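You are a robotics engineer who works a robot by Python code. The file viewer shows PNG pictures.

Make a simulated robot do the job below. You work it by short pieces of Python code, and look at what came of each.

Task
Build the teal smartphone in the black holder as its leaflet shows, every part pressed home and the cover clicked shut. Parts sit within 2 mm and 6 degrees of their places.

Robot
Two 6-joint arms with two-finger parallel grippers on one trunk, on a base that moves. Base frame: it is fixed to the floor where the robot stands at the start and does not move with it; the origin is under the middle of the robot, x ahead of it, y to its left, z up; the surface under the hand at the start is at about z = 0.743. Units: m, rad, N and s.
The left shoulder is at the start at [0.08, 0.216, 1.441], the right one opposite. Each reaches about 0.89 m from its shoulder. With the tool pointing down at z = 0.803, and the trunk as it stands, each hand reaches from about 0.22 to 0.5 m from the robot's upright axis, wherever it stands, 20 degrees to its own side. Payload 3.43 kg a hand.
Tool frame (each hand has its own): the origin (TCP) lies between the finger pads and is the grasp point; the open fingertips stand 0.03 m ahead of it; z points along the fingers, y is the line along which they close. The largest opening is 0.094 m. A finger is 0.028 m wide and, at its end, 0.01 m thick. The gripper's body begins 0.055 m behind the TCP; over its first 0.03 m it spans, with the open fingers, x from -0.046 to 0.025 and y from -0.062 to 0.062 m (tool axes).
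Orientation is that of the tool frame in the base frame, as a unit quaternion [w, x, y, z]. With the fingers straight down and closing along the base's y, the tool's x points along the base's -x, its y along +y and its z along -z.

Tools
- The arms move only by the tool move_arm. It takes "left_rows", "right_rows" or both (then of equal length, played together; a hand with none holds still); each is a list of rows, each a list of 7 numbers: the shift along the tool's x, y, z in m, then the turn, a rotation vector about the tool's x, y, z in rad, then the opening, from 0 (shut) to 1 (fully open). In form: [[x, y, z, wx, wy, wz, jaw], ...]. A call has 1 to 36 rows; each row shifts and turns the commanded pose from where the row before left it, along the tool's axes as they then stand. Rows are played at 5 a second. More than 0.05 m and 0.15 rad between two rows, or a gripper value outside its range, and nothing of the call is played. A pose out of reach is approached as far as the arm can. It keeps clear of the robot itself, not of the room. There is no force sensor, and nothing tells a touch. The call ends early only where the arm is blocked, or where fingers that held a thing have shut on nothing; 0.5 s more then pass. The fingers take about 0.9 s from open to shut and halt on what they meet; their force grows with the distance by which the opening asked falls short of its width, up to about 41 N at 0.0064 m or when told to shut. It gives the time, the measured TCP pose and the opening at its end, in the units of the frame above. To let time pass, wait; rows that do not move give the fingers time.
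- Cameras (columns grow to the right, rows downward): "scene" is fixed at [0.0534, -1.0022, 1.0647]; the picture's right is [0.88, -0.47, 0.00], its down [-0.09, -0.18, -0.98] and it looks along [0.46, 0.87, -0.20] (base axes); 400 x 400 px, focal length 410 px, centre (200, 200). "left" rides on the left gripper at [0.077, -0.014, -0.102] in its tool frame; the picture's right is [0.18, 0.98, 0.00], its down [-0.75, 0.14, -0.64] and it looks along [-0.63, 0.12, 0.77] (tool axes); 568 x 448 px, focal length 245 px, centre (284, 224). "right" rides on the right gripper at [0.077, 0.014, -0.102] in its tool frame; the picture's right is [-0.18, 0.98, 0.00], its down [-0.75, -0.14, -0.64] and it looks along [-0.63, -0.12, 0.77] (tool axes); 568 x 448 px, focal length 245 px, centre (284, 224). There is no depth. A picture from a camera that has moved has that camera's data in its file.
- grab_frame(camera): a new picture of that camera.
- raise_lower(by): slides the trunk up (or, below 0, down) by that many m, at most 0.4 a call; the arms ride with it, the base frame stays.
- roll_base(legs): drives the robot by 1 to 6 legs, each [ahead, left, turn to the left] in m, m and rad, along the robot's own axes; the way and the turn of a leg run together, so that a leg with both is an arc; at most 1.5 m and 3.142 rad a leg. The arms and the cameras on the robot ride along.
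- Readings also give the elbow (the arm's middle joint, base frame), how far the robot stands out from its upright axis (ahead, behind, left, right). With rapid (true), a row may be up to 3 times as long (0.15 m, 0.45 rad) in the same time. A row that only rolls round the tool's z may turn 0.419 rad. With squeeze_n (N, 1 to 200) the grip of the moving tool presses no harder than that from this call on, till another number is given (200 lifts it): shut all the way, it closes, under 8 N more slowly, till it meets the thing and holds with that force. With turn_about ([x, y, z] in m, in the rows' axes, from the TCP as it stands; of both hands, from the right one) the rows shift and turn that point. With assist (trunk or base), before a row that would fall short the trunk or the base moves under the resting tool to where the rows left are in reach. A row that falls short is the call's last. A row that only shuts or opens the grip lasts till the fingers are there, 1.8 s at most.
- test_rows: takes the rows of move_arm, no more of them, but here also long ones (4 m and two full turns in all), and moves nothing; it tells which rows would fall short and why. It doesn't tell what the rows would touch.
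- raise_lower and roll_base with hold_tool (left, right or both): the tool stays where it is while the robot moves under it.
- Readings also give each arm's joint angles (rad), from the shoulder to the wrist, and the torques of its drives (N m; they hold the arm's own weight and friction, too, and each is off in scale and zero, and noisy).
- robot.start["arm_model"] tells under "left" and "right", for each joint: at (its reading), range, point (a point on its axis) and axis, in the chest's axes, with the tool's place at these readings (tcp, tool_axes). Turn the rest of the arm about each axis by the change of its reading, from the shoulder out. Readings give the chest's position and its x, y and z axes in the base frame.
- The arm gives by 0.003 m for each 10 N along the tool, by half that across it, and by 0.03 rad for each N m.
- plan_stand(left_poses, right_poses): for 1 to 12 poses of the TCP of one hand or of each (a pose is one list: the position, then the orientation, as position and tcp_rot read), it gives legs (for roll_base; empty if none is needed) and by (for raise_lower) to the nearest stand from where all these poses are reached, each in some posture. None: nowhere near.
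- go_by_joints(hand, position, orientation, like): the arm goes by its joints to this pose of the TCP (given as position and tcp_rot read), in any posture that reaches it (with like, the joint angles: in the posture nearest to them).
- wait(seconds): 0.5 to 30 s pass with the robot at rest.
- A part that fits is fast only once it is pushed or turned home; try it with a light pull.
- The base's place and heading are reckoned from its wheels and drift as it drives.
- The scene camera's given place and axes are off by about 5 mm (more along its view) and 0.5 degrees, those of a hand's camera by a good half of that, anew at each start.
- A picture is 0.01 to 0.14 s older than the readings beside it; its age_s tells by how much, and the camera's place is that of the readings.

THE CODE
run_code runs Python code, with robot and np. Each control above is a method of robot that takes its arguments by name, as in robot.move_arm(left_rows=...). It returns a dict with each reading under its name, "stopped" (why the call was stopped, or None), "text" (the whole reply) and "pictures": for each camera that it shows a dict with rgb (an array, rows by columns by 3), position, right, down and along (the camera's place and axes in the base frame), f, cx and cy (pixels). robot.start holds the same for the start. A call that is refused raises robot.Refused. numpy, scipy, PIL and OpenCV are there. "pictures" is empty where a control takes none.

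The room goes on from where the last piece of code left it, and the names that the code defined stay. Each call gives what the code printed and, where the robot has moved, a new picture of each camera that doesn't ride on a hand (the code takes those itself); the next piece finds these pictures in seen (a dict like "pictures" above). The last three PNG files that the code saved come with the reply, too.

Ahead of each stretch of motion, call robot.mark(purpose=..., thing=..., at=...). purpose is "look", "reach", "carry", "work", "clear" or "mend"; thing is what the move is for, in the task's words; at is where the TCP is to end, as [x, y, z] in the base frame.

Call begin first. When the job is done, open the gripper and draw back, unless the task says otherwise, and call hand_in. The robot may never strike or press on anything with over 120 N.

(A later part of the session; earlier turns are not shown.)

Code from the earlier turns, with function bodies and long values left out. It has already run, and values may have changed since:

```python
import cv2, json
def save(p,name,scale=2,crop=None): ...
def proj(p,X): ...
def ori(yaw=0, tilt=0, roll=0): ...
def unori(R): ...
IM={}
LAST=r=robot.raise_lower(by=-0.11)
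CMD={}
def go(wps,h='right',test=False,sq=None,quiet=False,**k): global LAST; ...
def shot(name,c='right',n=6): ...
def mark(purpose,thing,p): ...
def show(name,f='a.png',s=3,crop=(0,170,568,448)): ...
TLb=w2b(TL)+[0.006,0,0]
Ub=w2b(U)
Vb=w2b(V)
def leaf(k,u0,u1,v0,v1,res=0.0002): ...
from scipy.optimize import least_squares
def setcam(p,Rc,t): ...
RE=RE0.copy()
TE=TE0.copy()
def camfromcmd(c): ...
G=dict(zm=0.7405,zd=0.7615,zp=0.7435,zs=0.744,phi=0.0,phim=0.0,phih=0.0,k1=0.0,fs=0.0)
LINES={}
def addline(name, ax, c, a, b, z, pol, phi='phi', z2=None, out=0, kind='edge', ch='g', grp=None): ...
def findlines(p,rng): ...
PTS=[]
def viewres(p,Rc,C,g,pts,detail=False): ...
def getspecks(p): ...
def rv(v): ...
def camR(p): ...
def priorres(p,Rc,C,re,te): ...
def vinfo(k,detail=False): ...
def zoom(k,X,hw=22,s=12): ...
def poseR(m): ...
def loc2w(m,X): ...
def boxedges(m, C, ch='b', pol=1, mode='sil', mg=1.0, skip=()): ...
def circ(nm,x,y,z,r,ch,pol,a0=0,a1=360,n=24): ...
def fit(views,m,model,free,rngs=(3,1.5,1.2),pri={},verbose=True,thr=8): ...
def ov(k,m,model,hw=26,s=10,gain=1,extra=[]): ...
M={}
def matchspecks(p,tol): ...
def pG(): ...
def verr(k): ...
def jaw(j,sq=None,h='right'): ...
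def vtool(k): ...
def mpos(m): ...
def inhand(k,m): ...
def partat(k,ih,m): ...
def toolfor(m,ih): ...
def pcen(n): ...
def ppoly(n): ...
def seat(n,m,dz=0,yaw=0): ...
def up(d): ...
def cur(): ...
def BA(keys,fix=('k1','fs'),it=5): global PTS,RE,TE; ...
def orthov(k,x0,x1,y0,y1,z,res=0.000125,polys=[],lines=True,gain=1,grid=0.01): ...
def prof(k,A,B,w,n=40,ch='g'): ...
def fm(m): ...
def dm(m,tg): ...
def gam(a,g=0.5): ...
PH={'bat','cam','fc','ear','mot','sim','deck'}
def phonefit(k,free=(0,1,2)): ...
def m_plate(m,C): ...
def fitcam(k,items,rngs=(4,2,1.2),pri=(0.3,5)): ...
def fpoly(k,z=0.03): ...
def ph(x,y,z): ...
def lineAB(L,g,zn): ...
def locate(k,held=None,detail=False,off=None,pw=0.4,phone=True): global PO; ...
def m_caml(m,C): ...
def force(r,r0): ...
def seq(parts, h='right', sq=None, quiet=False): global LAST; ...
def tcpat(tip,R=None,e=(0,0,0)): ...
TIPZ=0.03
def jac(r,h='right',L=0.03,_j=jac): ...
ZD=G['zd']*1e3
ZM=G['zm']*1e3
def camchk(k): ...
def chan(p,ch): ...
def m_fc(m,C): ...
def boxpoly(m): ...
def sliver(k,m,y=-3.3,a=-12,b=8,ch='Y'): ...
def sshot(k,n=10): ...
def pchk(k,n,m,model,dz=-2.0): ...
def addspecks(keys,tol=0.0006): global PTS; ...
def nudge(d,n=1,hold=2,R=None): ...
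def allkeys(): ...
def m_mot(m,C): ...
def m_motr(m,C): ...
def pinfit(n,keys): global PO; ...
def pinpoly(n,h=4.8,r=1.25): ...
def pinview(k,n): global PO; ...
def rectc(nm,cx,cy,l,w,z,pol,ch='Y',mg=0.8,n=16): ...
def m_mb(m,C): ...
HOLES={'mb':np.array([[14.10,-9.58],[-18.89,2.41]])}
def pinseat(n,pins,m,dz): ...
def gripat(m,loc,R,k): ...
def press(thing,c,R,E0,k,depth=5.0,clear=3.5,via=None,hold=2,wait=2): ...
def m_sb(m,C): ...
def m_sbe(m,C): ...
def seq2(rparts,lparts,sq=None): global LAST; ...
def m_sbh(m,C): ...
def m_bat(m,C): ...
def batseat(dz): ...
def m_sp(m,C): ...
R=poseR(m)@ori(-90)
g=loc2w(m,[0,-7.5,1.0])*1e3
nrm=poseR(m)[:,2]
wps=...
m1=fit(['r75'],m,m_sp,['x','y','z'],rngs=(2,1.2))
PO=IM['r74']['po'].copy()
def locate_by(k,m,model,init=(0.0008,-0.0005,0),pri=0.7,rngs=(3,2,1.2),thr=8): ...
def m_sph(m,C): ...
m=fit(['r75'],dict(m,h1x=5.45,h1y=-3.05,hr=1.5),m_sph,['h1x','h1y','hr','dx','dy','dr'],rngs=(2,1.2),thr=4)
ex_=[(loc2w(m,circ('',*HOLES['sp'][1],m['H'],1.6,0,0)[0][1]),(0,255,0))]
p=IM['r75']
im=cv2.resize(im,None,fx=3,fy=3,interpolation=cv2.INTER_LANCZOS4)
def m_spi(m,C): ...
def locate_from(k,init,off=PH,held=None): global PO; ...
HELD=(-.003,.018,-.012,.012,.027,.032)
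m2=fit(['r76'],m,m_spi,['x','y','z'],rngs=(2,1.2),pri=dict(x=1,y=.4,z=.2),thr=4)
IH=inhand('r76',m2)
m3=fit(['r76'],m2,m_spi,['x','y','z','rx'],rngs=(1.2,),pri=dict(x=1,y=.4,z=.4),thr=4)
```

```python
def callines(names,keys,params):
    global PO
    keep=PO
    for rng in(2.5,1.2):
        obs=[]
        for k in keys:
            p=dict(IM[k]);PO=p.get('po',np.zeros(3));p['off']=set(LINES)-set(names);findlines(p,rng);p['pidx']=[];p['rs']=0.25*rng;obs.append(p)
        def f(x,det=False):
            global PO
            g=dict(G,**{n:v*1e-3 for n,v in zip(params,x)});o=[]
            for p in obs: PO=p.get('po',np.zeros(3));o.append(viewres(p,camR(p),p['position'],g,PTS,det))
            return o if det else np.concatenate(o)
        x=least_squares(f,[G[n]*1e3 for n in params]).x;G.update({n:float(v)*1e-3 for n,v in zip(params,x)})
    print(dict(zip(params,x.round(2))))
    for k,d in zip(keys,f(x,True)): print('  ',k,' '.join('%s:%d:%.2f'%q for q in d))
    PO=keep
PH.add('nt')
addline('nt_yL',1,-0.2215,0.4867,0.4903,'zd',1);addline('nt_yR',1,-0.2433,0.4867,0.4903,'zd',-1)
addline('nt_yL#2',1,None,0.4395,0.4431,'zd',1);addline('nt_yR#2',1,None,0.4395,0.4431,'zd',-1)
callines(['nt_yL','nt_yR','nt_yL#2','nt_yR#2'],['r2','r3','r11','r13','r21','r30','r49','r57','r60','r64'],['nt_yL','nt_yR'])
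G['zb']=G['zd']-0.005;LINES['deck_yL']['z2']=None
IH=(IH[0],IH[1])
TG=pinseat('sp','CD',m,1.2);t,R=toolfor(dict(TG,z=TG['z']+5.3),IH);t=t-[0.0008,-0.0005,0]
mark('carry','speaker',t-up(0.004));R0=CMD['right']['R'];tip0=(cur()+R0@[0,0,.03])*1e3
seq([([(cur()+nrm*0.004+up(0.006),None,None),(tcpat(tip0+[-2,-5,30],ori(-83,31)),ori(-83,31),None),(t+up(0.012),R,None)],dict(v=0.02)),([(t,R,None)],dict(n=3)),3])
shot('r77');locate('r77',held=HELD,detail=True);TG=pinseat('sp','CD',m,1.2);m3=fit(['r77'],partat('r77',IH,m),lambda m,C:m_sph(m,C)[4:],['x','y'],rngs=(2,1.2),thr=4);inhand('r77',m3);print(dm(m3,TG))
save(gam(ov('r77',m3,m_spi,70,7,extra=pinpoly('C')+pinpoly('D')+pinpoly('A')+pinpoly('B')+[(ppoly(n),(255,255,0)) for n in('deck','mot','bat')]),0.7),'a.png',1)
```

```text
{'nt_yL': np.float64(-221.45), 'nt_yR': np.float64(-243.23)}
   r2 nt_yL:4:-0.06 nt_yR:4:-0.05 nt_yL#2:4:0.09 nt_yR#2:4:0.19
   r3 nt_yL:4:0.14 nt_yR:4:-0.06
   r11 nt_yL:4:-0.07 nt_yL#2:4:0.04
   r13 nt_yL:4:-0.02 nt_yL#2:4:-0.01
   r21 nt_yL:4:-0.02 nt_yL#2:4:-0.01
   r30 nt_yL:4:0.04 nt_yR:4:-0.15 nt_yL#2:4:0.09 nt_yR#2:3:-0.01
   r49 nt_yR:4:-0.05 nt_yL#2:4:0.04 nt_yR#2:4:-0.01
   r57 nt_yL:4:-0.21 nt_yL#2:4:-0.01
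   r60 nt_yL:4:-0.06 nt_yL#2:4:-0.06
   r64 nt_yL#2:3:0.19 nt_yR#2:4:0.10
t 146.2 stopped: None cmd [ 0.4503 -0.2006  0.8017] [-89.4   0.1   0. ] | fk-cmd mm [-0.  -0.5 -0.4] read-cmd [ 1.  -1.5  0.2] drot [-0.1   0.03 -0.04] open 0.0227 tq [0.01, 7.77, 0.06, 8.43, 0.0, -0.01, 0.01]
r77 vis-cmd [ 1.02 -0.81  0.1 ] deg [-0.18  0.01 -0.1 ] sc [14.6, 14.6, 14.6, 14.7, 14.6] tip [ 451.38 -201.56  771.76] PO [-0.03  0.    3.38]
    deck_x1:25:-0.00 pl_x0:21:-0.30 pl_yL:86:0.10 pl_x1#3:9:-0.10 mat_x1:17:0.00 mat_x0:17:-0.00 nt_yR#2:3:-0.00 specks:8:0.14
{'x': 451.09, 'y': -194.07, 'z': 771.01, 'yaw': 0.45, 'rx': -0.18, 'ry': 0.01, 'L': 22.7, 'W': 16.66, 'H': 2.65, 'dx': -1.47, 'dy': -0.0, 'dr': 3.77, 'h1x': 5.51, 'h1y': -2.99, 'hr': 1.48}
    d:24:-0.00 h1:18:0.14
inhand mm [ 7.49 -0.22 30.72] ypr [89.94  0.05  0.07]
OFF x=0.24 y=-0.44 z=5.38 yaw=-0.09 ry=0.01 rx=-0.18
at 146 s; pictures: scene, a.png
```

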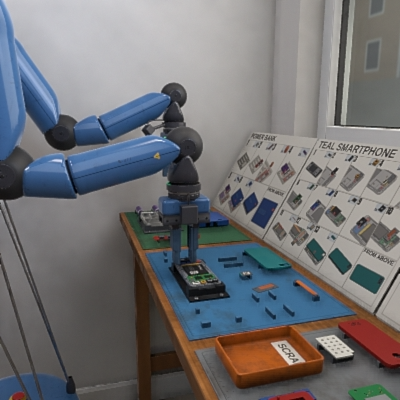

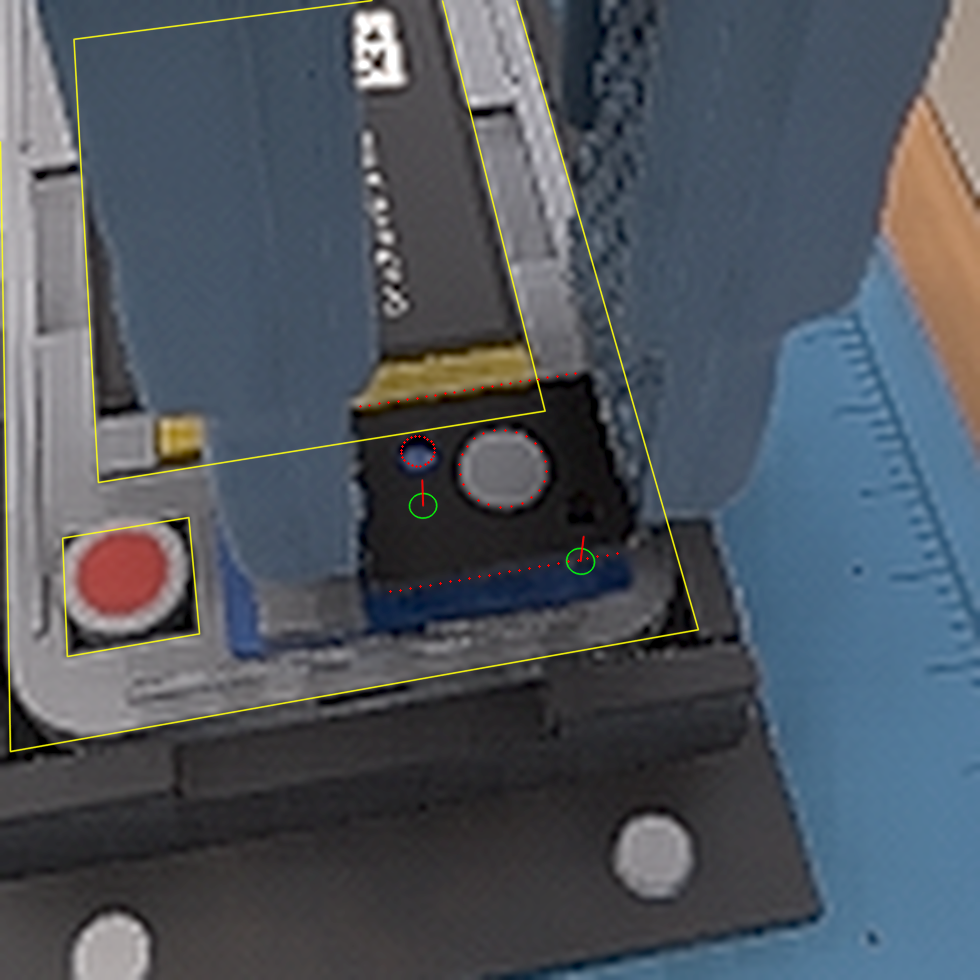

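```python
p0=cur();ra=seq([([(p0+[-0.0003,0.0004,-0.0008],None,None)],dict(n=1)),([(p0+[-0.0003,0.0004,-0.0031],None,None)],dict(n=3)),1]);print(force(ra,IM['r77']['read']))
shot('r78');locate('r78',held=HELD);TG=pinseat('sp','CD',m,1.2);m3=partat('r78',IH,m);print(dm(m3,TG))
save(gam(ov('r78',m3,m_sp,30,13),0.5),'a.png',1)
```

```text
t 147.3 stopped: None cmd [ 0.45   -0.2002  0.7986] [-89.4   0.1   0. ] | fk-cmd mm [-0.1 -0.3 -0.2] read-cmd [-0.4 -0.1 -0.6] drot [-0.17 -0.06 -0.04] open 0.0227 tq [0.46, 7.57, 0.09, 7.99, 0.05, 0.11, 0.0]
[-0.5  0.1  1.7]
r78 vis-cmd [ 0.77 -0.58  0.25] deg [-0.19  0.01 -0.12] sc [16.7, 16.7, 16.7, 16.7, 16.7] tip [ 450.82 -200.93  768.81] PO [-0.01  0.05  3.16]
OFF x=-0.35 y=0.12 z=2.43 yaw=-0.09 ry=0.01 rx=-0.19
at 147 s; pictures: scene, a.png
```

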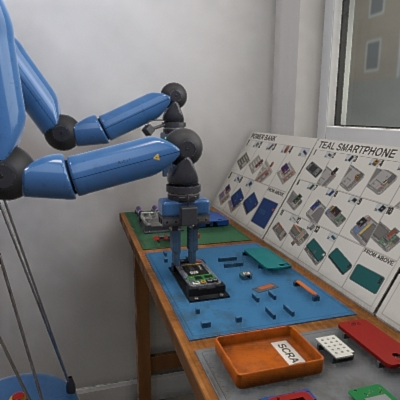

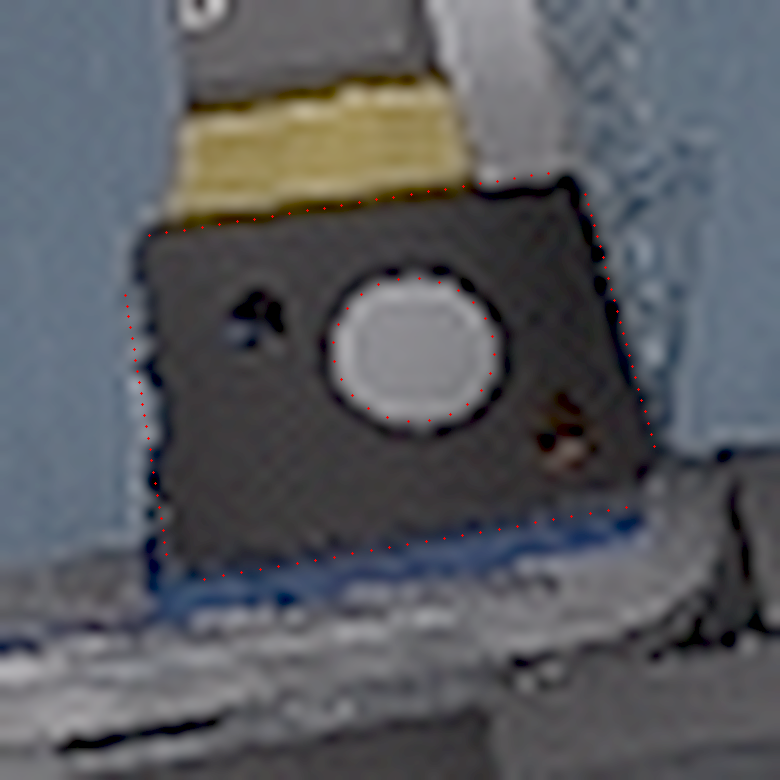

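```python
seq([([(cur()+[0.0002,0,-0.0003],None,None)],dict(n=1)),([(None,None,0.029)],dict(n=1))],sq=20)
shot('r79');locate('r79',held=HELD);TG=pinseat('sp','CD',m,1.2)
m4=fit(['r79'],TG,lambda m,C:m_sp(m,C)[4:],['x','y'],rngs=(3,2,1.2),thr=5);print(dm(m4,TG));M['sp_placed']=m4
save(gam(ov('r79',m4,m_sp,30,11),0.5),'a.png',1)
assert abs(m4['x']-TG['x'])<0.6 and abs(m4['y']-TG['y'])<0.6
press('speaker',[443,-206.5,ZD+3.85],CMD['right']['R'],np.array([0.0009,-0.0005,0.0002]),'r80',depth=4.5,via=np.array([449,-202,ZD+8]),wait=1)
save(np.hstack([orthov(k,0.55,0.62,-0.335,-0.285,0.7446,0.0001,lines=False) for k in['r8','r9','r60']]),'b.png',1)
```

```text
t 148.0 stopped: None cmd [ 0.4502 -0.2002  0.7983] [-89.4   0.1   0. ] | fk-cmd mm [ 0.1 -0.5  0.1] read-cmd [-0.6 -0.2 -0.6] drot [-0.1   0.03 -0.04] open 0.0289 tq [0.11, 7.97, 0.14, 8.45, 0.02, -0.02, 0.01]
r79 vis-cmd [ 0.58 -0.73  0.05] deg [-0.19  0.   -0.12] sc [21.1, 21.1, 20.9, 21.0, 21.0] tip [ 450.85 -201.08  768.3 ] PO [0.35 0.19 0.87]
{'x': 451.05, 'y': -194.16, 'z': 765.63, 'yaw': 0.39, 'rx': 0.0, 'ry': 0.0, 'L': 22.7, 'W': 16.66, 'H': 2.65, 'dx': -1.47, 'dy': -0.0, 'dr': 3.77, 'h1x': 5.51, 'h1y': -2.99, 'hr': 1.48}
    d:24:0.00
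OFF x=-0.32 y=-0.75 z=0.00 yaw=0.00 ry=0.00 rx=0.00
Traceback (most recent call last):
  File "code81", line 6, in <module>
    assert abs(m4['x']-TG['x'])<0.6 and abs(m4['y']-TG['y'])<0.6
           ^^^^^^^^^^^^^^^^^^^^^^^^^^^^^^^^^^^^^^^^^^^^^^^^^^^^^
AssertionError
at 148 s; pictures: scene, a.png
```

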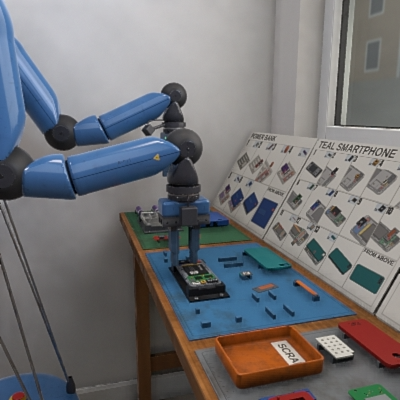

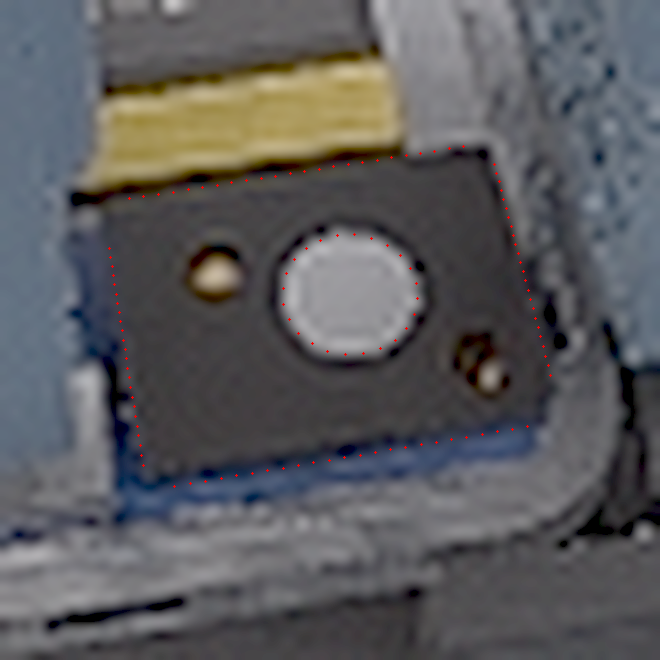

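```python
press('speaker',[444,-205.5,ZD+3.85],CMD['right']['R'],np.array([0.0008,-0.0006,0.0001]),'r80',depth=4.5,clear=4,via=np.array([449,-202,ZD+8]),wait=1)
save(gam(zoom('r80',mpos(m4),30,11),0.5),'a.png',1)
save(np.hstack([orthov(k,0.55,0.62,-0.335,-0.285,0.7446,0.0001,lines=False) for k in['r8','r9','r60']]),'b.png',1)
```

```text
t 149.9 stopped: None cmd [ 0.4432 -0.2049  0.7937] [-89.4   0.1   0. ] | fk-cmd mm [1.7 0.  4.2] read-cmd [ 2.  -0.5  4.5] drot [ 0.1  -0.27  0.05] open 0.0 tq [-0.1, 3.83, 0.11, 3.24, 0.21, -0.06, -0.01]
force [-0.2 -0.8 15.4]
r80 vis-cmd [1.49 0.17 4.75] deg [-0.   -0.19 -0.04] sc [4.4, 20.7, 20.7, 20.6, 20.7] tip [ 444.79 -204.73  768.43] PO [0.05 0.09 2.55]
    deck_x1:75:0.00 pl_x0:21:0.10 pl_yL:86:0.10 pl_x1#3:9:-0.10 mat_x1:13:0.10 mat_x0:18:-0.00 nt_yL:4:0.05 nt_yR:4:-0.05 specks:13:0.13
at 150 s; pictures: scene, a.png, b.png
```

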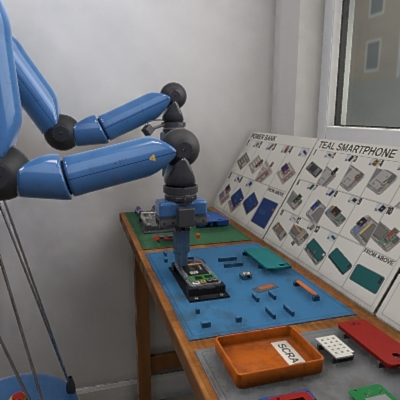

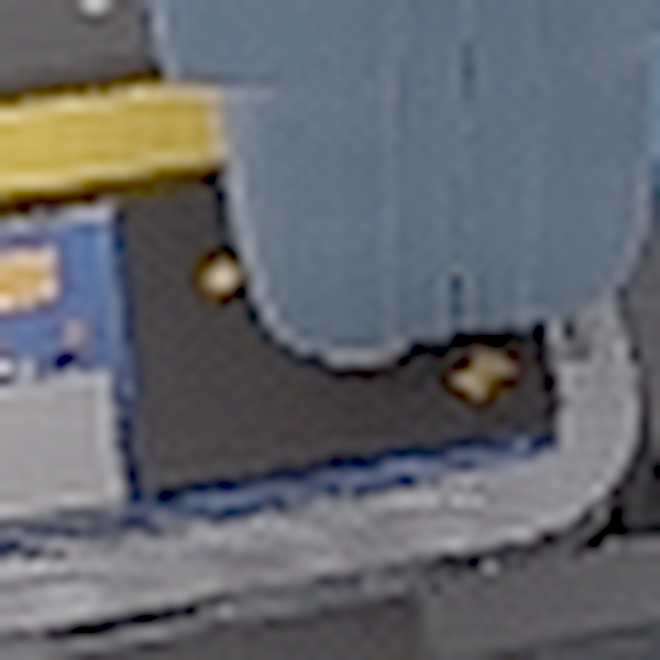

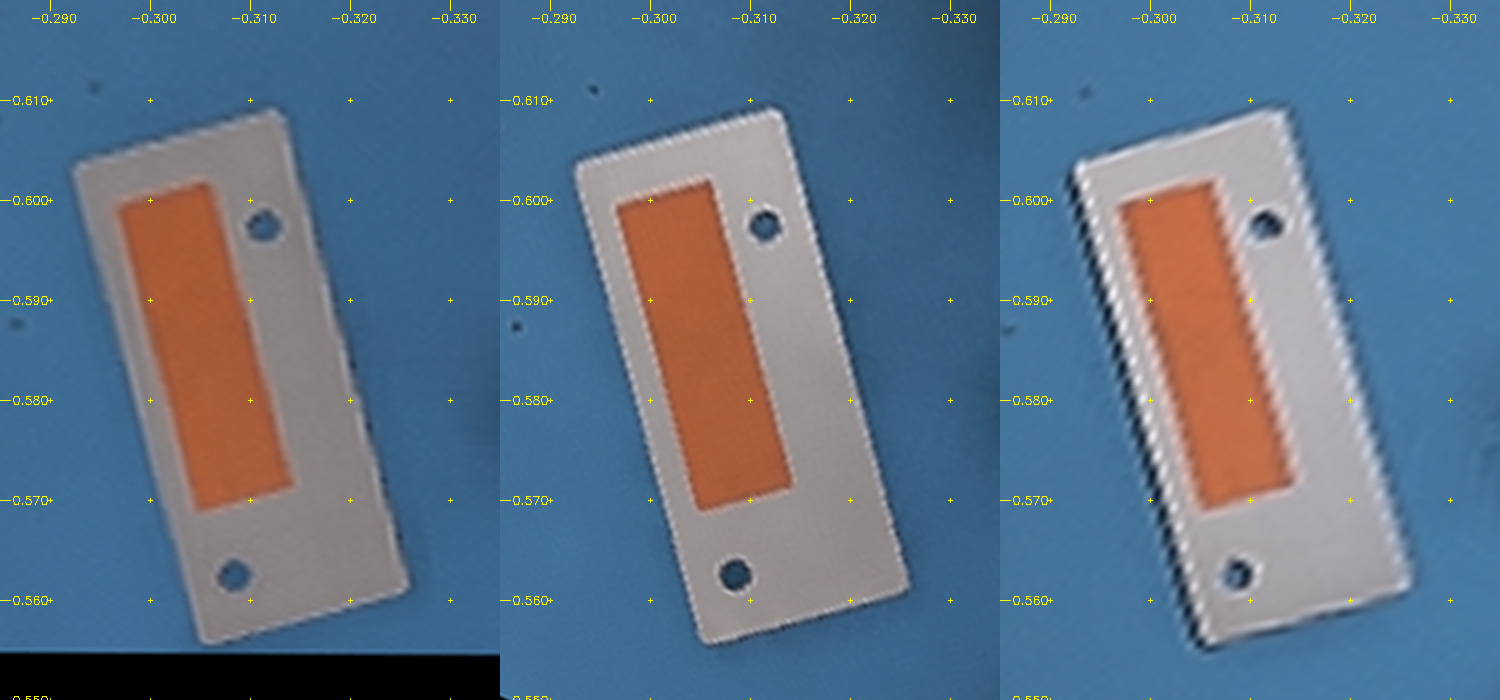

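```python
def m_sh(m,C): return boxedges(m,C,ch='Y',pol=-1,mode='top',mg=1.5)+rectc('o',m['ox'],m['oy'],m['ol'],m['ow'],m['H']+0.1,1)+circ('h1',m['h1x'],m['h1y'],m['H'],m['hr'],'Y',1)+circ('h2',m['h2x'],m['h2y'],m['H'],m['hr'],'Y',1)
m=dict(x=582.3,y=-309.1,z=ZM,yaw=15,L=50,W=21.5,H=1.0,ox=3.9,oy=2.6,ol=31.6,ow=10,h1x=14.1,h1y=-6.2,h2x=-18.9,h2y=5.7,hr=1.6)
fr=['x','y','yaw','L','W','H','ox','oy','ol','ow','h1x','h1y','h2x','h2y','hr']
m=fit(['r8','r9','r60','r21'],m,m_sh,fr,rngs=(2,1.2))
R=ori(-90+m['yaw']);g=loc2w(m,[0,2.5,0])*1e3
mark('reach','shield',tcpat(g,R))
seq([([(cur()+up(0.014),None,0)],dict(n=2)),([(tcpat([462,-217,788],R),ori(-87),0.015),(tcpat(g+[-10,7,30],R),R,0.058),(tcpat(g+[0,0,5],R),R,0.057)],dict(v=0.025,w=0.135)),3])
shot('r81');locate('r81',detail=True)
M['sh']=m=fit(['r8','r9','r60','r21','r81'],m,m_sh,fr,rngs=(2,1.2))
show('r81');save(ov('r81',m,m_sh,50,8),'b.png',1)
```

```text
{'x': 582.28, 'y': -309.11, 'z': 743.6, 'yaw': 15.18, 'L': 50.01, 'W': 21.64, 'H': 1.18, 'ox': 3.96, 'oy': 2.75, 'ol': 31.74, 'ow': 9.79, 'h1x': 13.93, 'h1y': -6.22, 'h2x': -18.98, 'h2y': 5.76, 'hr': 1.52}
    x1:24:-0.01 x0:22:0.10 yL:24:0.10 yR:24:-0.11 ox+:16:-0.00 oy+:16:0.01 ox-:16:-0.10 oy-:16:-0.01 h1:24:0.09 h2:24:-0.00
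    x1:24:0.09 x0:24:-0.00 yL:24:-0.01 yR:24:-0.00 ox+:16:-0.10 oy+:16:0.00 ox-:16:0.09 oy-:16:0.09 h1:24:0.02 h2:24:-0.00
    x1:24:-0.01 x0:24:-0.20 yL:24:0.00 yR:24:-0.00 ox+:16:0.05 oy+:16:0.05 ox-:16:-0.05 oy-:16:-0.10 h1:23:-0.12 h2:24:-0.00
    x1:24:-0.01 x0:24:-0.10 yL:24:-0.00 yR:24:-0.00 ox+:16:0.20 oy+:16:0.00 ox-:16:-0.05 oy-:16:-0.05 h1:24:-0.02 h2:24:-0.00
t 153.0 stopped: None cmd [ 0.5816 -0.3067  0.7786] [-74.8  -0.    0. ] | fk-cmd mm [0.6 0.1 0.5] read-cmd [ 2.2 -0.7 -0.7] drot [0.16 0.04 0.  ] open 0.0556 tq [0.09, 16.43, 0.17, 8.12, 0.02, 0.07, 0.0]
r81 vis-cmd [0.67 0.09 0.1 ] deg [-0.06  0.11  0.02] sc [17.4, 17.4, 6.2, 17.5, 17.4] tip [ 582.23 -306.64  748.71] PO [0.04 0.02 2.8 ]
    deck_yR:49:-0.00 pl_x1:72:-0.10 pl_yR:14:-0.05 pl_x1#2:9:-0.30 mat_x1:26:-0.00 mat_x0:31:-0.00 deck_x0#2:7:-0.00 specks:10:0.13
{'x': 582.27, 'y': -309.12, 'z': 743.6, 'yaw': 15.18, 'L': 50.02, 'W': 21.63, 'H': 1.18, 'ox': 3.97, 'oy': 2.76, 'ol': 31.73, 'ow': 9.79, 'h1x': 13.93, 'h1y': -6.21, 'h2x': -18.96, 'h2y': 5.77, 'hr': 1.52}
    x1:24:-0.00 x0:22:0.09 yL:24:0.10 yR:24:-0.11 ox+:16:0.00 oy+:16:-0.05 ox-:16:-0.10 oy-:16:-0.00 h1:24:0.10 h2:24:0.00
    x1:24:0.10 x0:24:-0.01 yL:24:-0.00 yR:24:-0.01 ox+:16:-0.09 oy+:16:-0.05 ox-:16:0.09 oy-:16:0.10 h1:24:0.00 h2:24:0.01
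    x1:24:0.00 x0:24:-0.21 yL:24:-0.01 yR:24:0.00 ox+:16:0.06 oy+:16:0.04 ox-:16:-0.06 oy-:16:-0.09 h1:23:-0.10 h2:24:-0.00
    x1:24:0.00 x0:24:-0.11 yL:24:0.09 yR:24:0.00 ox+:16:0.21 oy+:16:-0.01 ox-:16:-0.01 oy-:16:-0.04 h1:24:-0.00 h2:24:-0.00
    x1:24:-0.06 x0:24:0.10 yL:24:-0.06 yR:24:0.00 ox+:16:-0.10 oy+:16:0.09 ox-:16:0.00 oy-:16:-0.09 h1:24:-0.10 h2:24:-0.00
at 153 s; pictures: scene, a.png, b.png
```

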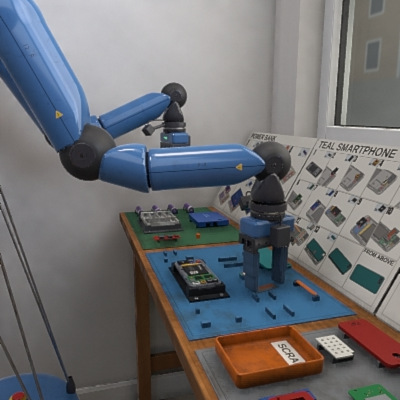

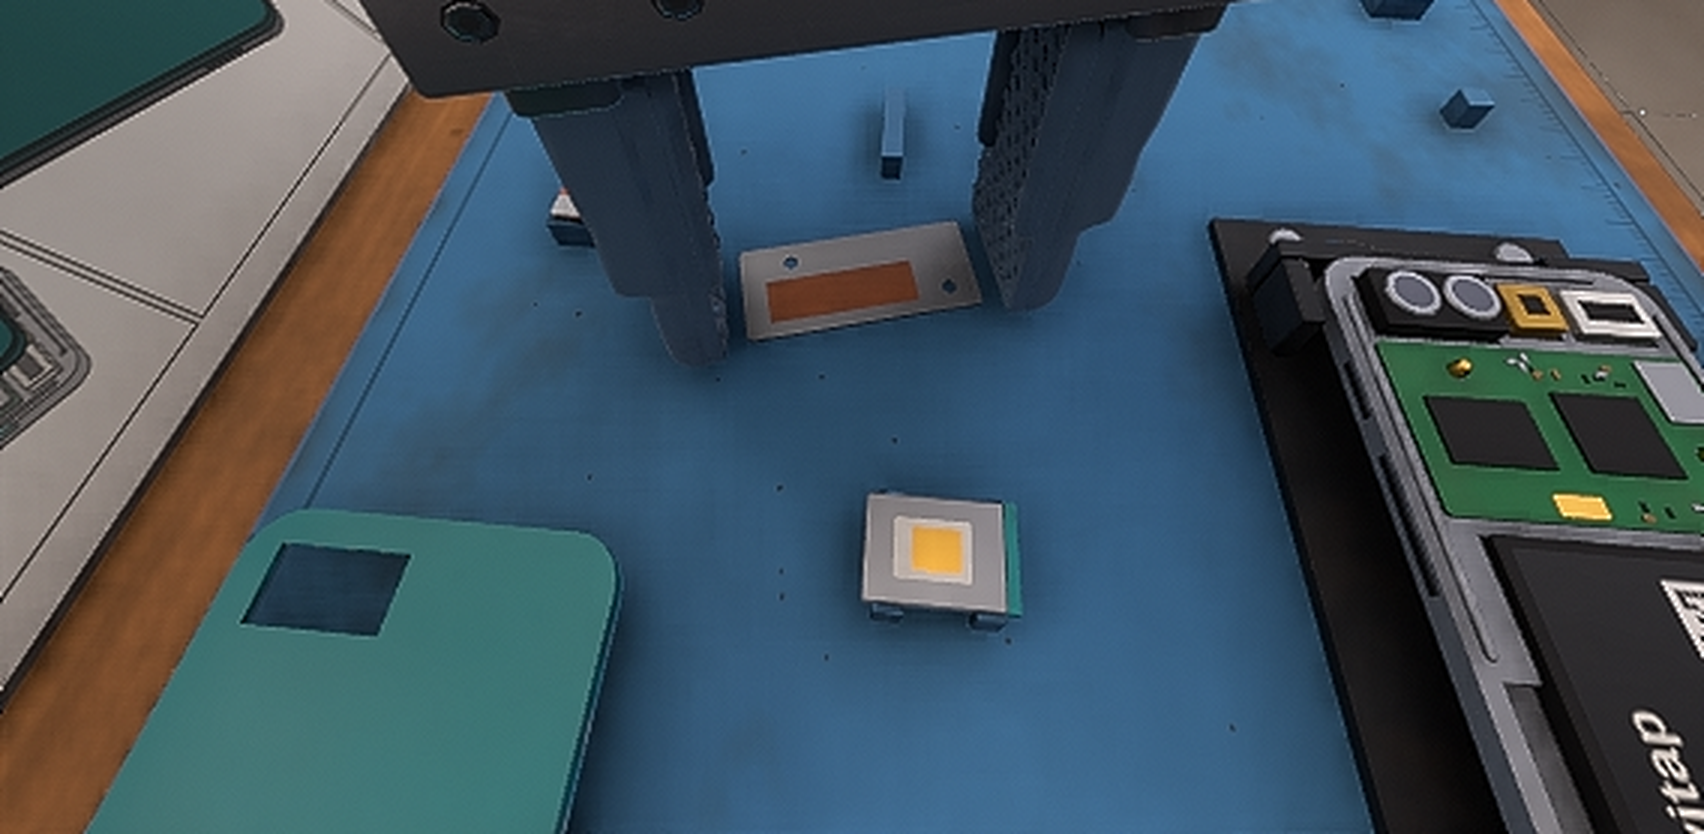

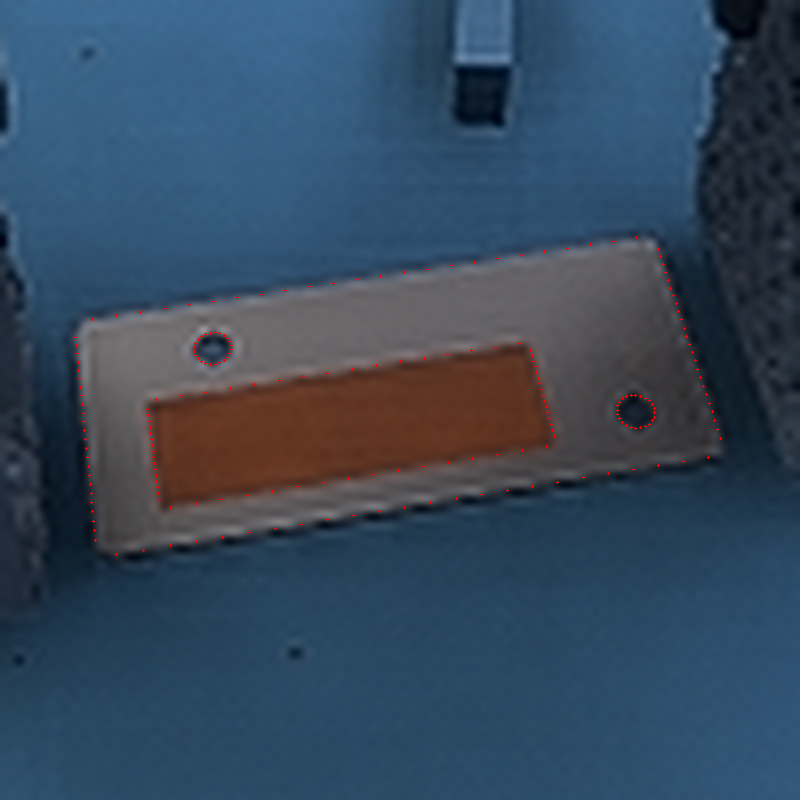

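```python
HOLES['sh']=np.array([[m['h1x'],m['h1y']],[m['h2x'],m['h2y']]])
R=ori(-90+m['yaw']+0.1)
seq([([(gripat(m,[0,2.5,-0.35],R,'r81'),R,None)],dict(n=3)),1]);print(force(LAST,IM['r81']['read']))
jaw(0,sq=10);shot('r82');HELD=(-.015,.010,-.026,.026,.027,.031);locate('r82',held=HELD)
def m_shi(m,C): return m_sh(m,C)[4:8]
m2=fit(['r82'],m,m_shi,['x','y','yaw'],rngs=(2,1.2),thr=5);print(dm(m2,m));IH=inhand('r82',m2)
print(dm(fit(['r82'],m2,m_sh,['x','y','z','yaw','rx'],rngs=(1.2,),thr=5,verbose=False),m))
save(gam(ov('r82',m2,m_sh,50,8),0.7),'b.png',1)
```

```text
t 153.9 stopped: None cmd [ 0.5813 -0.3067  0.7732] [-74.7  -0.    0. ] | fk-cmd mm [ 1.3 -0.   0.1] read-cmd [ 3.  -1.2  0.7] drot [ 0.16  0.04 -0.1 ] open 0.0556 tq [0.02, 15.76, 0.14, 7.94, 0.01, 0.12, 0.01]
[-0.2  0.   1.2]
t 154.9 stopped: None cmd [ 0.5813 -0.3067  0.7732] [-74.7  -0.    0. ] | fk-cmd mm [ 1.6 -0.1  0.9] read-cmd [ 1.7  1.  -0.6] drot [ 0.1  -0.06 -0.1 ] open 0.0497 tq [0.0, 15.32, 0.1, 8.37, 0.04, 0.06, 0.0]
r82 vis-cmd [1.2  0.11 0.52] deg [-0.08  0.07 -0.08] sc [15.9, 15.9, 15.8, 15.9, 15.8] tip [ 582.45 -306.62  743.67] PO [0.04 0.   3.06]
{'x': 583.02, 'y': -309.78, 'z': 743.6, 'yaw': 13.88, 'L': 50.02, 'W': 21.63, 'H': 1.18, 'ox': 3.97, 'oy': 2.76, 'ol': 31.73, 'ow': 9.79, 'h1x': 13.93, 'h1y': -6.21, 'h2x': -18.96, 'h2y': 5.77, 'hr': 1.52}
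    ox+:16:0.17 oy+:16:0.04 ox-:16:0.16 oy-:16:0.10
OFF x=0.75 y=-0.67 z=0.00 yaw=-1.30 ry=0.00 rx=0.00
inhand mm [-3.2  -0.28 30.07] ypr [88.68 -0.09  0.06]
Traceback (most recent call last):
  File "code84", line 8, in <module>
    print(dm(fit(['r82'],m2,m_sh,['x','y','z','yaw','rx'],rngs=(1.2,),thr=5,verbose=False),m))
             ~~~^^^^^^^^^^^^^^^^^^^^^^^^^^^^^^^^^^^^^^^^^^^^^^^^^^^^^^^^^^^^^^^^^^^^^^^^^^
  File "code17", line 51, in fit
    s=least_squares(f,[m[k] for k in free],loss='soft_l1',f_scale=0.1*rng,x_scale=1.0); D=f(s.x,True); m.update({k:float(v) for k,v in zip(free,s.x)})
                       ~^^^
KeyError: 'rx'
at 155 s; pictures: scene
```

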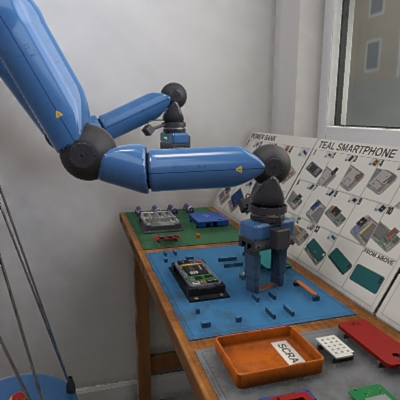

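```python
m.update(rx=0,ry=0);m2.update(rx=0,ry=0)
for fr_ in(['x','y','yaw'],['x','y','z','yaw','rx','ry']):
    m3=fit(['r82'],m2,m_sh,fr_,rngs=(1.5,1.2),thr=5);print(dm(m3,m))
save(gam(ov('r82',m3,m_sh,50,12),0.7),'b.png',1)
```

```text
{'x': 583.04, 'y': -309.8, 'z': 743.6, 'yaw': 13.93, 'L': 50.02, 'W': 21.63, 'H': 1.18, 'ox': 3.97, 'oy': 2.76, 'ol': 31.73, 'ow': 9.79, 'h1x': 13.93, 'h1y': -6.21, 'h2x': -18.96, 'h2y': 5.77, 'hr': 1.52, 'rx': 0.0, 'ry': 0.0}
    yL:24:0.10 yR:24:0.20 ox+:16:0.14 oy+:16:0.04 ox-:16:0.21 oy-:16:0.05 h1:24:-0.16 h2:24:-0.15
OFF x=0.77 y=-0.69 z=0.00 yaw=-1.25 ry=0.00 rx=0.00
{'x': 583.0, 'y': -309.11, 'z': 744.75, 'yaw': 15.17, 'L': 50.02, 'W': 21.63, 'H': 1.18, 'ox': 3.97, 'oy': 2.76, 'ol': 31.73, 'ow': 9.79, 'h1x': 13.93, 'h1y': -6.21, 'h2x': -18.96, 'h2y': 5.77, 'hr': 1.52, 'rx': -0.08, 'ry': -2.14}
    yL:24:-0.00 yR:24:0.09 ox+:16:-0.01 oy+:16:-0.00 ox-:16:0.04 oy-:16:-0.01 h1:24:-0.21 h2:24:-0.11
OFF x=0.73 y=0.00 z=1.15 yaw=-0.02 ry=-2.14 rx=-0.08
at 155 s; pictures: b.png
```

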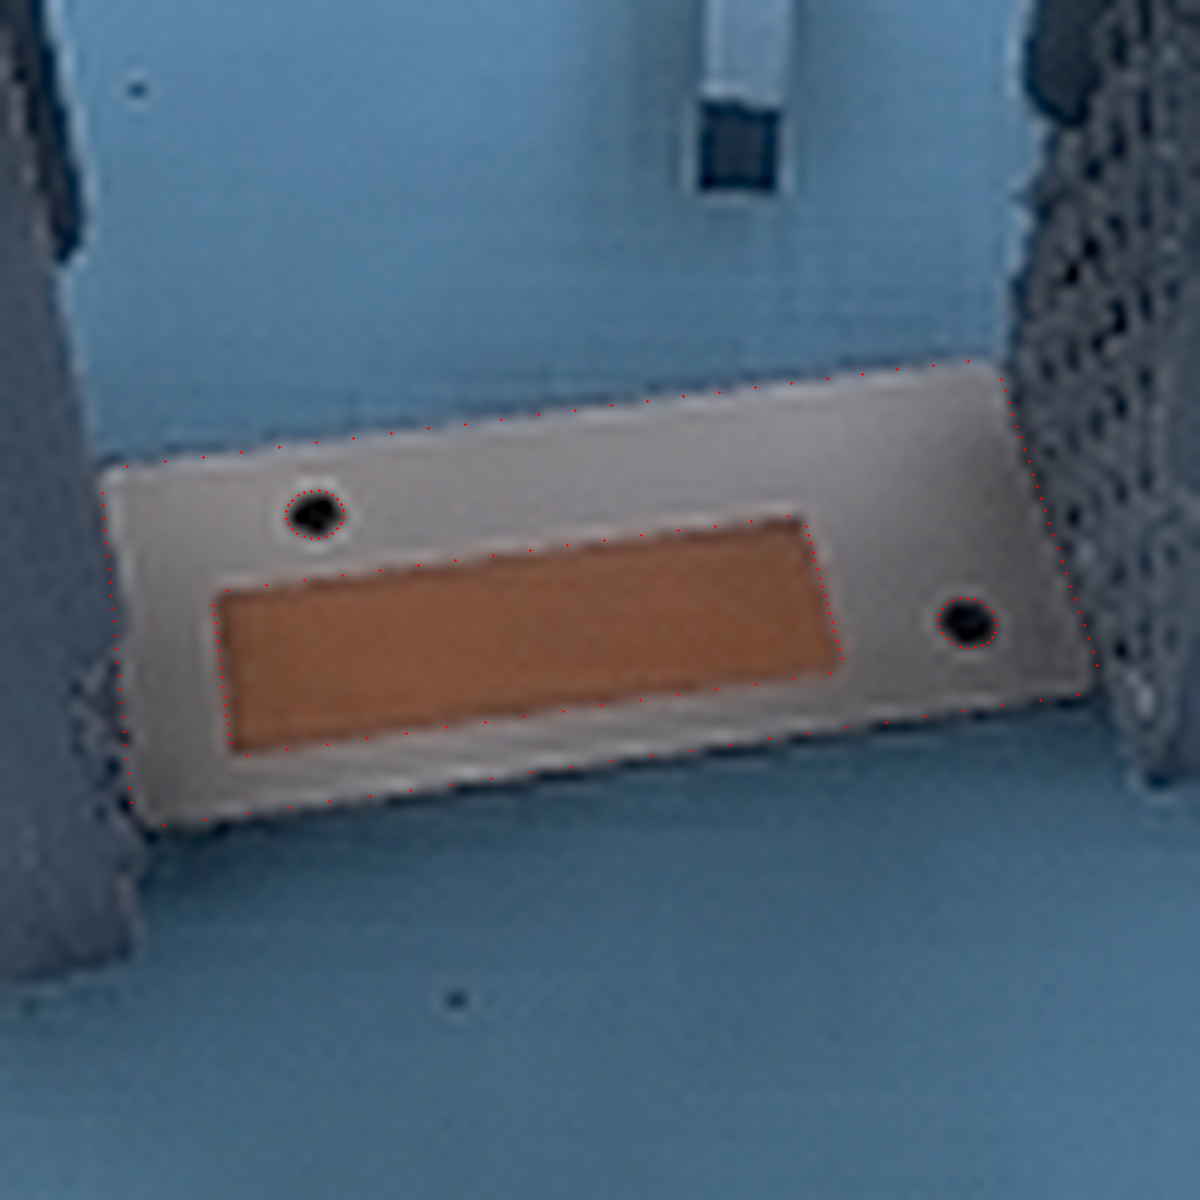

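```python
show('r82')
```

```text
at 155 s; pictures: a.png
```

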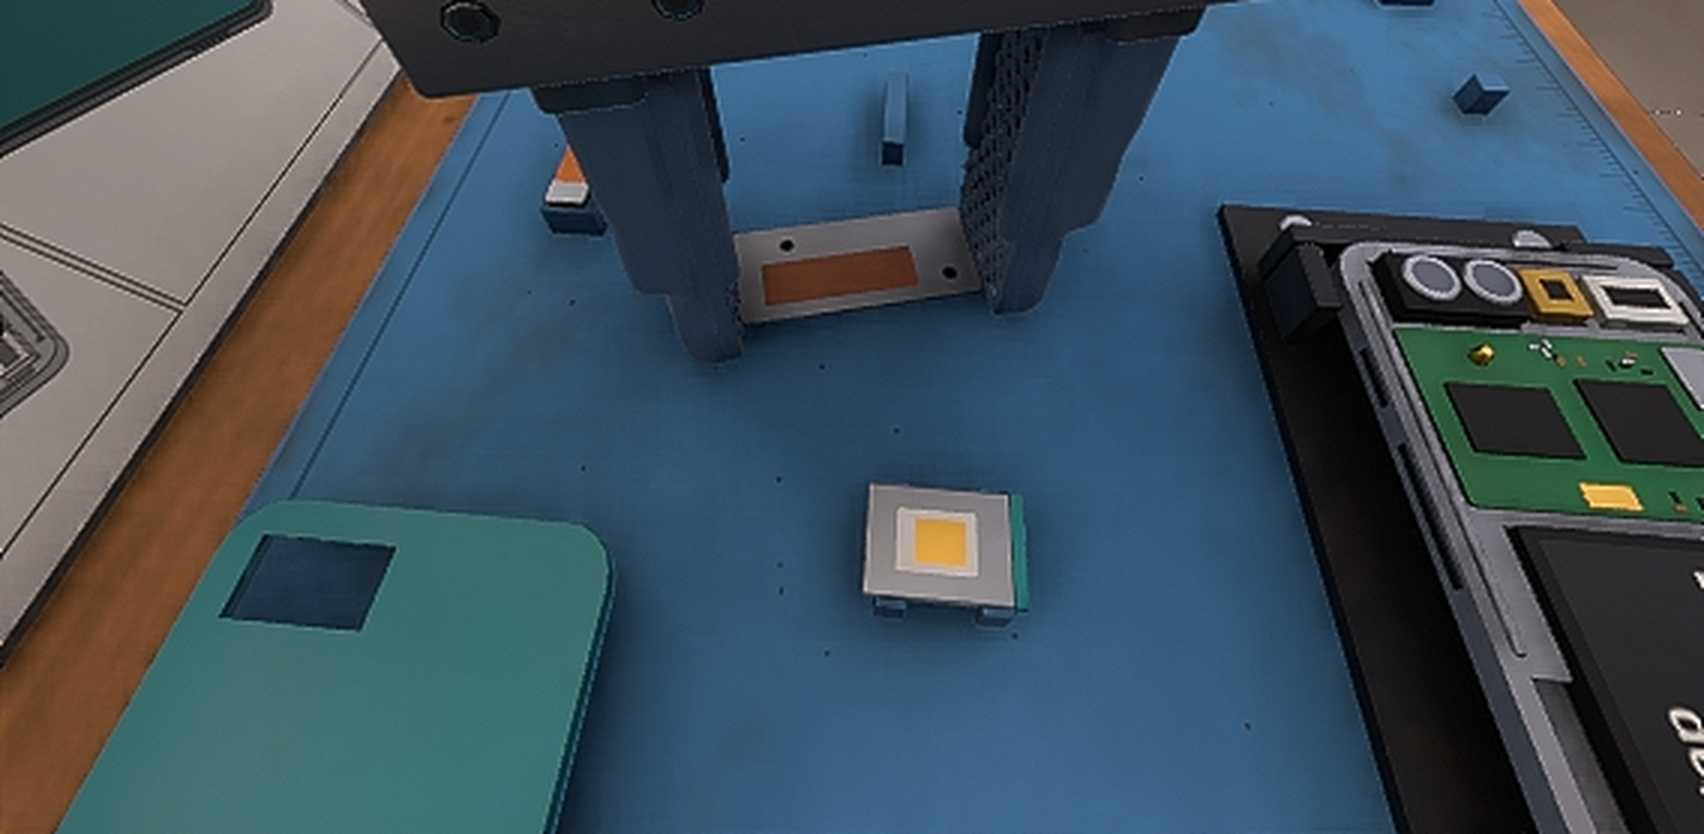

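```python
print(TLb,Ub,Vb)
print([k for k in IM])
a=leaf('r4',0,0.42,0,0.30,0.00025); print(a.shape); save(a,'b.png',1)
```

```text
[ 0.8589 -0.0204  1.0052] [ 0.0003 -1.      0.    ] [-0.4952 -0.     -0.8688]
['r0', 'l0', 's0', 'r1', 'l1', 'r2', 'r3', 's3', 'l3', 'r4', 'r5', 'r6', 'r7', 'r8', 'r9', 'r10', 'r11', 'r12', 'r12b', 's12', 'r13', 'r14', 'r15', 'r16', 'r17', 'r18', 'r19', 'r20', 'r21', 'r22', 'r23', 'r24', 'r25', 'r26', 'r27', 'r28', 's28', 'r29', 'r30', 'r30b', 'r31', 'r32', 'r33', 'r34', 'r35', 'r36', 'r37', 'r38', 'r39', 'r40', 'r41', 'r42', 'r43', 'r44', 'r45', 'r46', 'r47', 'r48', 'r49', 'r50', 'r51', 'r52', 'r53', 'r54', 'r55', 'r56', 'r57', 'r58', 'r59', 'r60', 'r61', 'r62', 'r63', 'r64', 'r65', 'r66', 'r67', 'r68', 'r69', 'r70', 'r71', 'r72', 'r73', 'r74', 'r75', 'r76', 'r77', 'r78', 'r79', 'r80', 'r81', 'r82']
(1200, 1680, 3)
at 155 s; pictures: b.png
```

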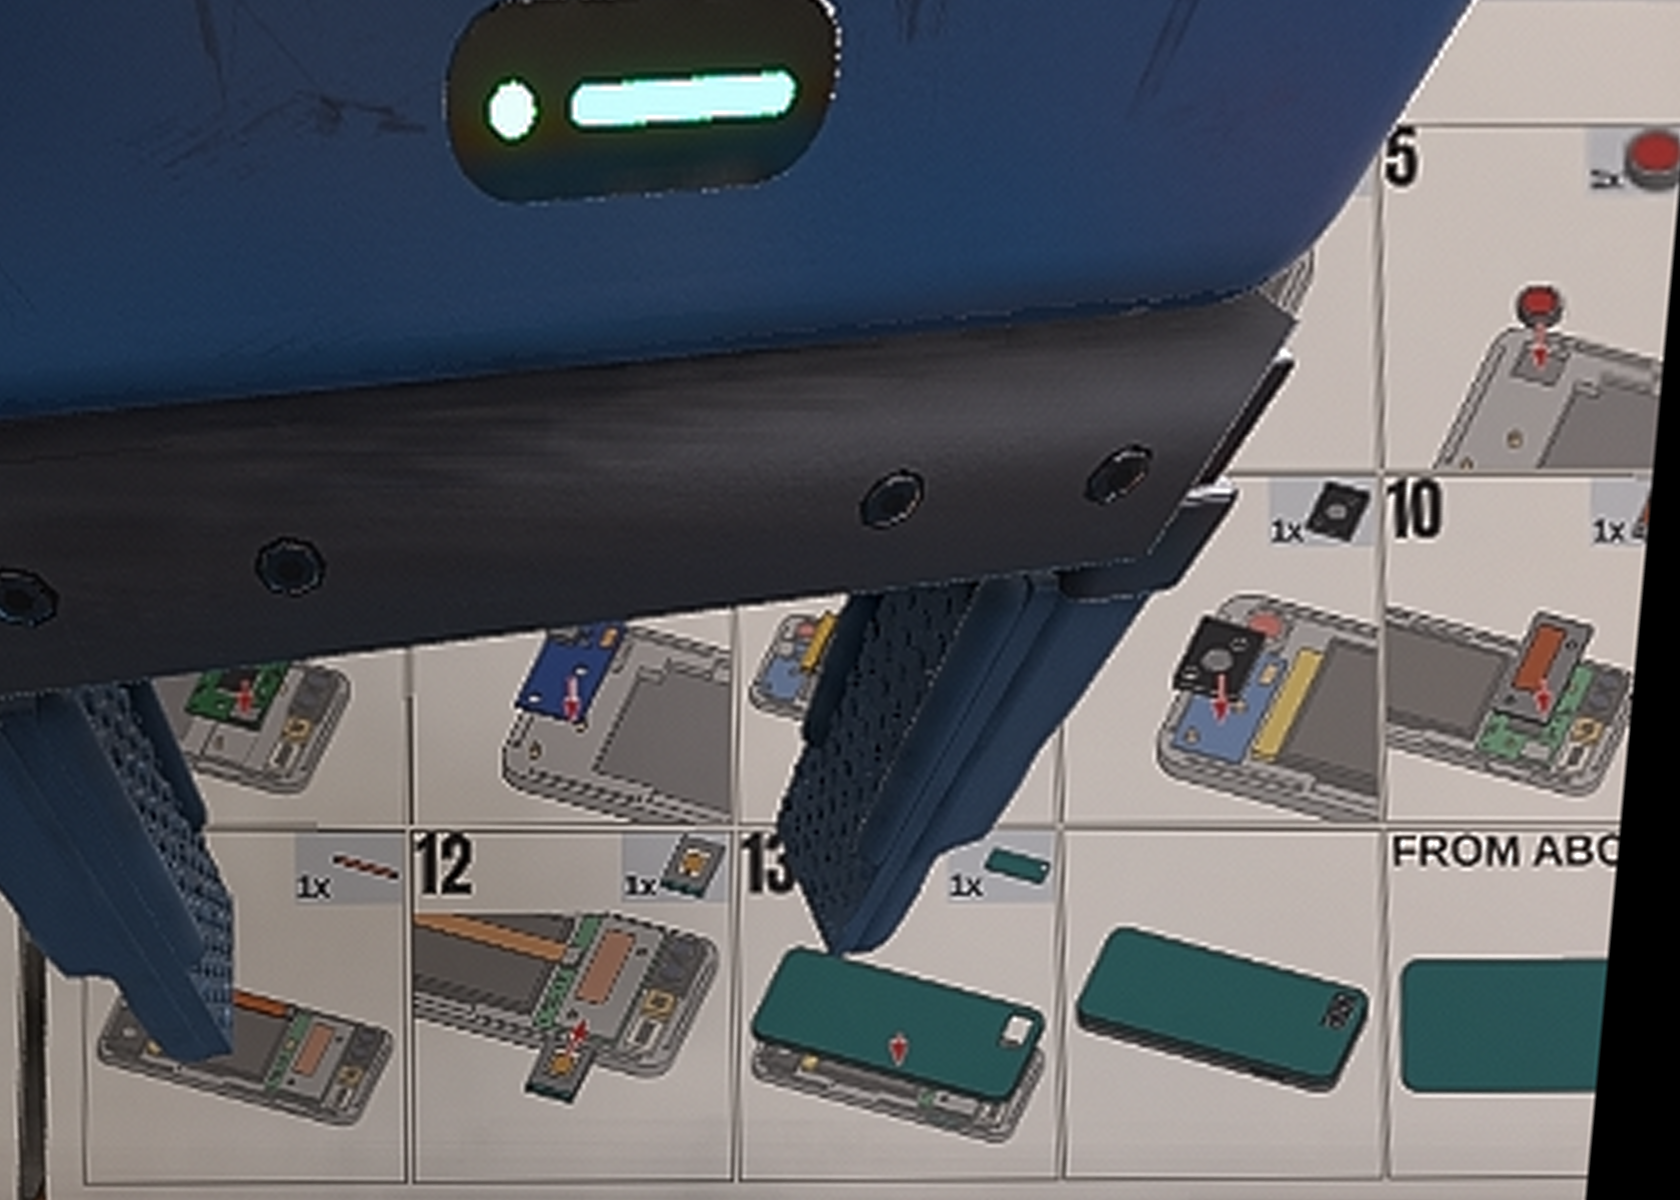

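```python
IH=inhand('r82',m3)
TG=pinseat('sh','AB',m3,2.5);print(fm(TG))
p,R=toolfor(pinseat('sh','AB',m3,7.5),IH);print(p,unori(R))
print(cur(),unori(CMD['right']['R']))
print('tip',(p+R@[0,0,TIPZ])*1e3)
for s in(-1,1): print((p+R@[0,s*0.025,TIPZ])*1e3,(p+R@[0,s*0.035,TIPZ])*1e3)
print(fm(M['mb_placed']),M['mb_placed'])
print(verr('r82'))
```

```text
inhand mm [-2.55 -0.13 28.92] ypr [89.96 -2.23 -0.02]
x=465.29 y=-281.03 z=766.93 yaw=0.62 ry=0.00 rx=0.00
[ 0.4665 -0.2785  0.8008] [-89.3379  -0.0234  -2.2265]
[ 0.5813 -0.3067  0.7732] [-74.718  -0.      0.   ]
tip [ 465.3463 -278.4792  770.849 ]
[ 440.3669 -278.7683  771.8202] [ 430.3751 -278.8839  772.2087]
[ 490.3258 -278.1901  769.8777] [ 500.3175 -278.0745  769.4892]
x=464.89 y=-277.24 z=764.43 yaw=0.95 ry=0.00 rx=0.00 {'x': 464.8928801666004, 'y': -277.2434118337861, 'z': np.float64(764.4291697817797), 'yaw': 0.9484892661835224, 'L': 51, 'W': 28.5, 'H': 1.2, 'ax': 13.893277930142805, 'ay': 0.9136702872558029, 'al': 15.905670354944505, 'aw': 11.17880021685045, 'ah': 0.7674928005322491, 'bx': -5.989839661031121, 'by': -0.07986343325185705, 'bl': 13.950106866387374, 'bw': 13.175377018070948, 'cx': -19.963696897558282, 'cy': -7.688189636597228, 'cl': 7.942850726588184, 'cw': 10.394626594689006, 'ch': 1.494958274421676, 'gx': 4.9947013145466865, 'gy': 11.360468303805552, 'gl': 7.272031707711814, 'gw': 3.171598717695773, 'gh': 0.3870761853338083, 'rx': 0, 'ry': 0}
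(array([0.0012, 0.0001, 0.0005]), array([[ 1.    ,  0.0014,  0.0013],
       [-0.0014,  1.    ,  0.0014],
       [-0.0013, -0.0014,  1.    ]]))
at 155 s; pictures: none, as the robot has not moved
```

```python
R=ori(unori(R)[0]);E0=np.array([0.0008,-0.0003,0])
T1=pinseat('sh','AB',m3,7.8);p1=mpos(T1)-R@IH[0]-E0
print('tip',(p1+R@[0,0,TIPZ])*1e3)
mark('carry','shield',p1-up(0.0045));c0=cur()
seq([([(c0+up(0.008),None,None)],dict(n=2)),([(c0+[-0.02,0.006,0.036],None,None),(p1+[0.04,-0.006,0.016],R,None),(p1+up(0.009),R,None)],dict(v=0.03)),([(p1,R,None)],dict(n=2)),2])
shot('r83');locate('r83',held=HELD,detail=True)
m4=partat('r83',IH,m3);print(fm(m4));m5=fit(['r83'],m4,m_sh,['x','y','z','yaw','ry','rx'],pri=dict(z=1,rx=2,ry=2));TG=pinseat('sh','AB',m3,2.5);print(dm(m4,TG));print(dm(m5,TG))
show('r83');save(ov('r83',m5,m_sh,55,10,extra=pinpoly('A')+pinpoly('B')),'b.png',1)
```

```text
tip [ 464.5882 -278.1792  771.1521]
t 157.4 stopped: None cmd [ 0.4646 -0.2782  0.8012] [-89.3  -0.    0. ] | fk-cmd mm [ 0.7 -0.4  0.4] read-cmd [-0.2 -0.2 -0.9] drot [0. 0. 0.] open 0.0497 tq [-0.02, 9.31, 0.13, 8.66, 0.03, -0.05, 0.0]
r83 vis-cmd [ 0.8  -0.16  0.34] deg [-0.15  0.09 -0.03] sc [22.7, 22.7, 22.7, 22.7, 22.7] tip [ 465.34 -278.42  771.5 ] PO [-0.07 -0.03  4.45]
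    deck_x0:87:-0.00 deck_x1:75:-0.00 deck_yR:48:-0.10 mat_x1:21:0.00 mat_x0:33:-0.00 nt_yL:4:-0.00 nt_yL#2:4:0.05 specks:16:0.11
x=465.24 y=-280.97 z=772.58 yaw=0.60 ry=-2.14 rx=-0.17
{'x': 465.24, 'y': -280.9, 'z': 772.55, 'yaw': 0.73, 'L': 50.02, 'W': 21.63, 'H': 1.18, 'ox': 3.97, 'oy': 2.76, 'ol': 31.73, 'ow': 9.79, 'h1x': 13.93, 'h1y': -6.21, 'h2x': -18.96, 'h2y': 5.77, 'hr': 1.52, 'rx': -0.88, 'ry': -2.29}
    yL:24:0.12 yR:20:0.03 ox+:16:0.00 oy+:16:-0.24 ox-:16:0.01 oy-:16:0.11 h1:24:-0.10 h2:24:-0.20
OFF x=0.02 y=0.10 z=5.65 yaw=-0.10 ry=-2.14 rx=-0.17
OFF x=0.02 y=0.17 z=5.62 yaw=0.03 ry=-2.29 rx=-0.88
at 157 s; pictures: scene, a.png, b.png
```

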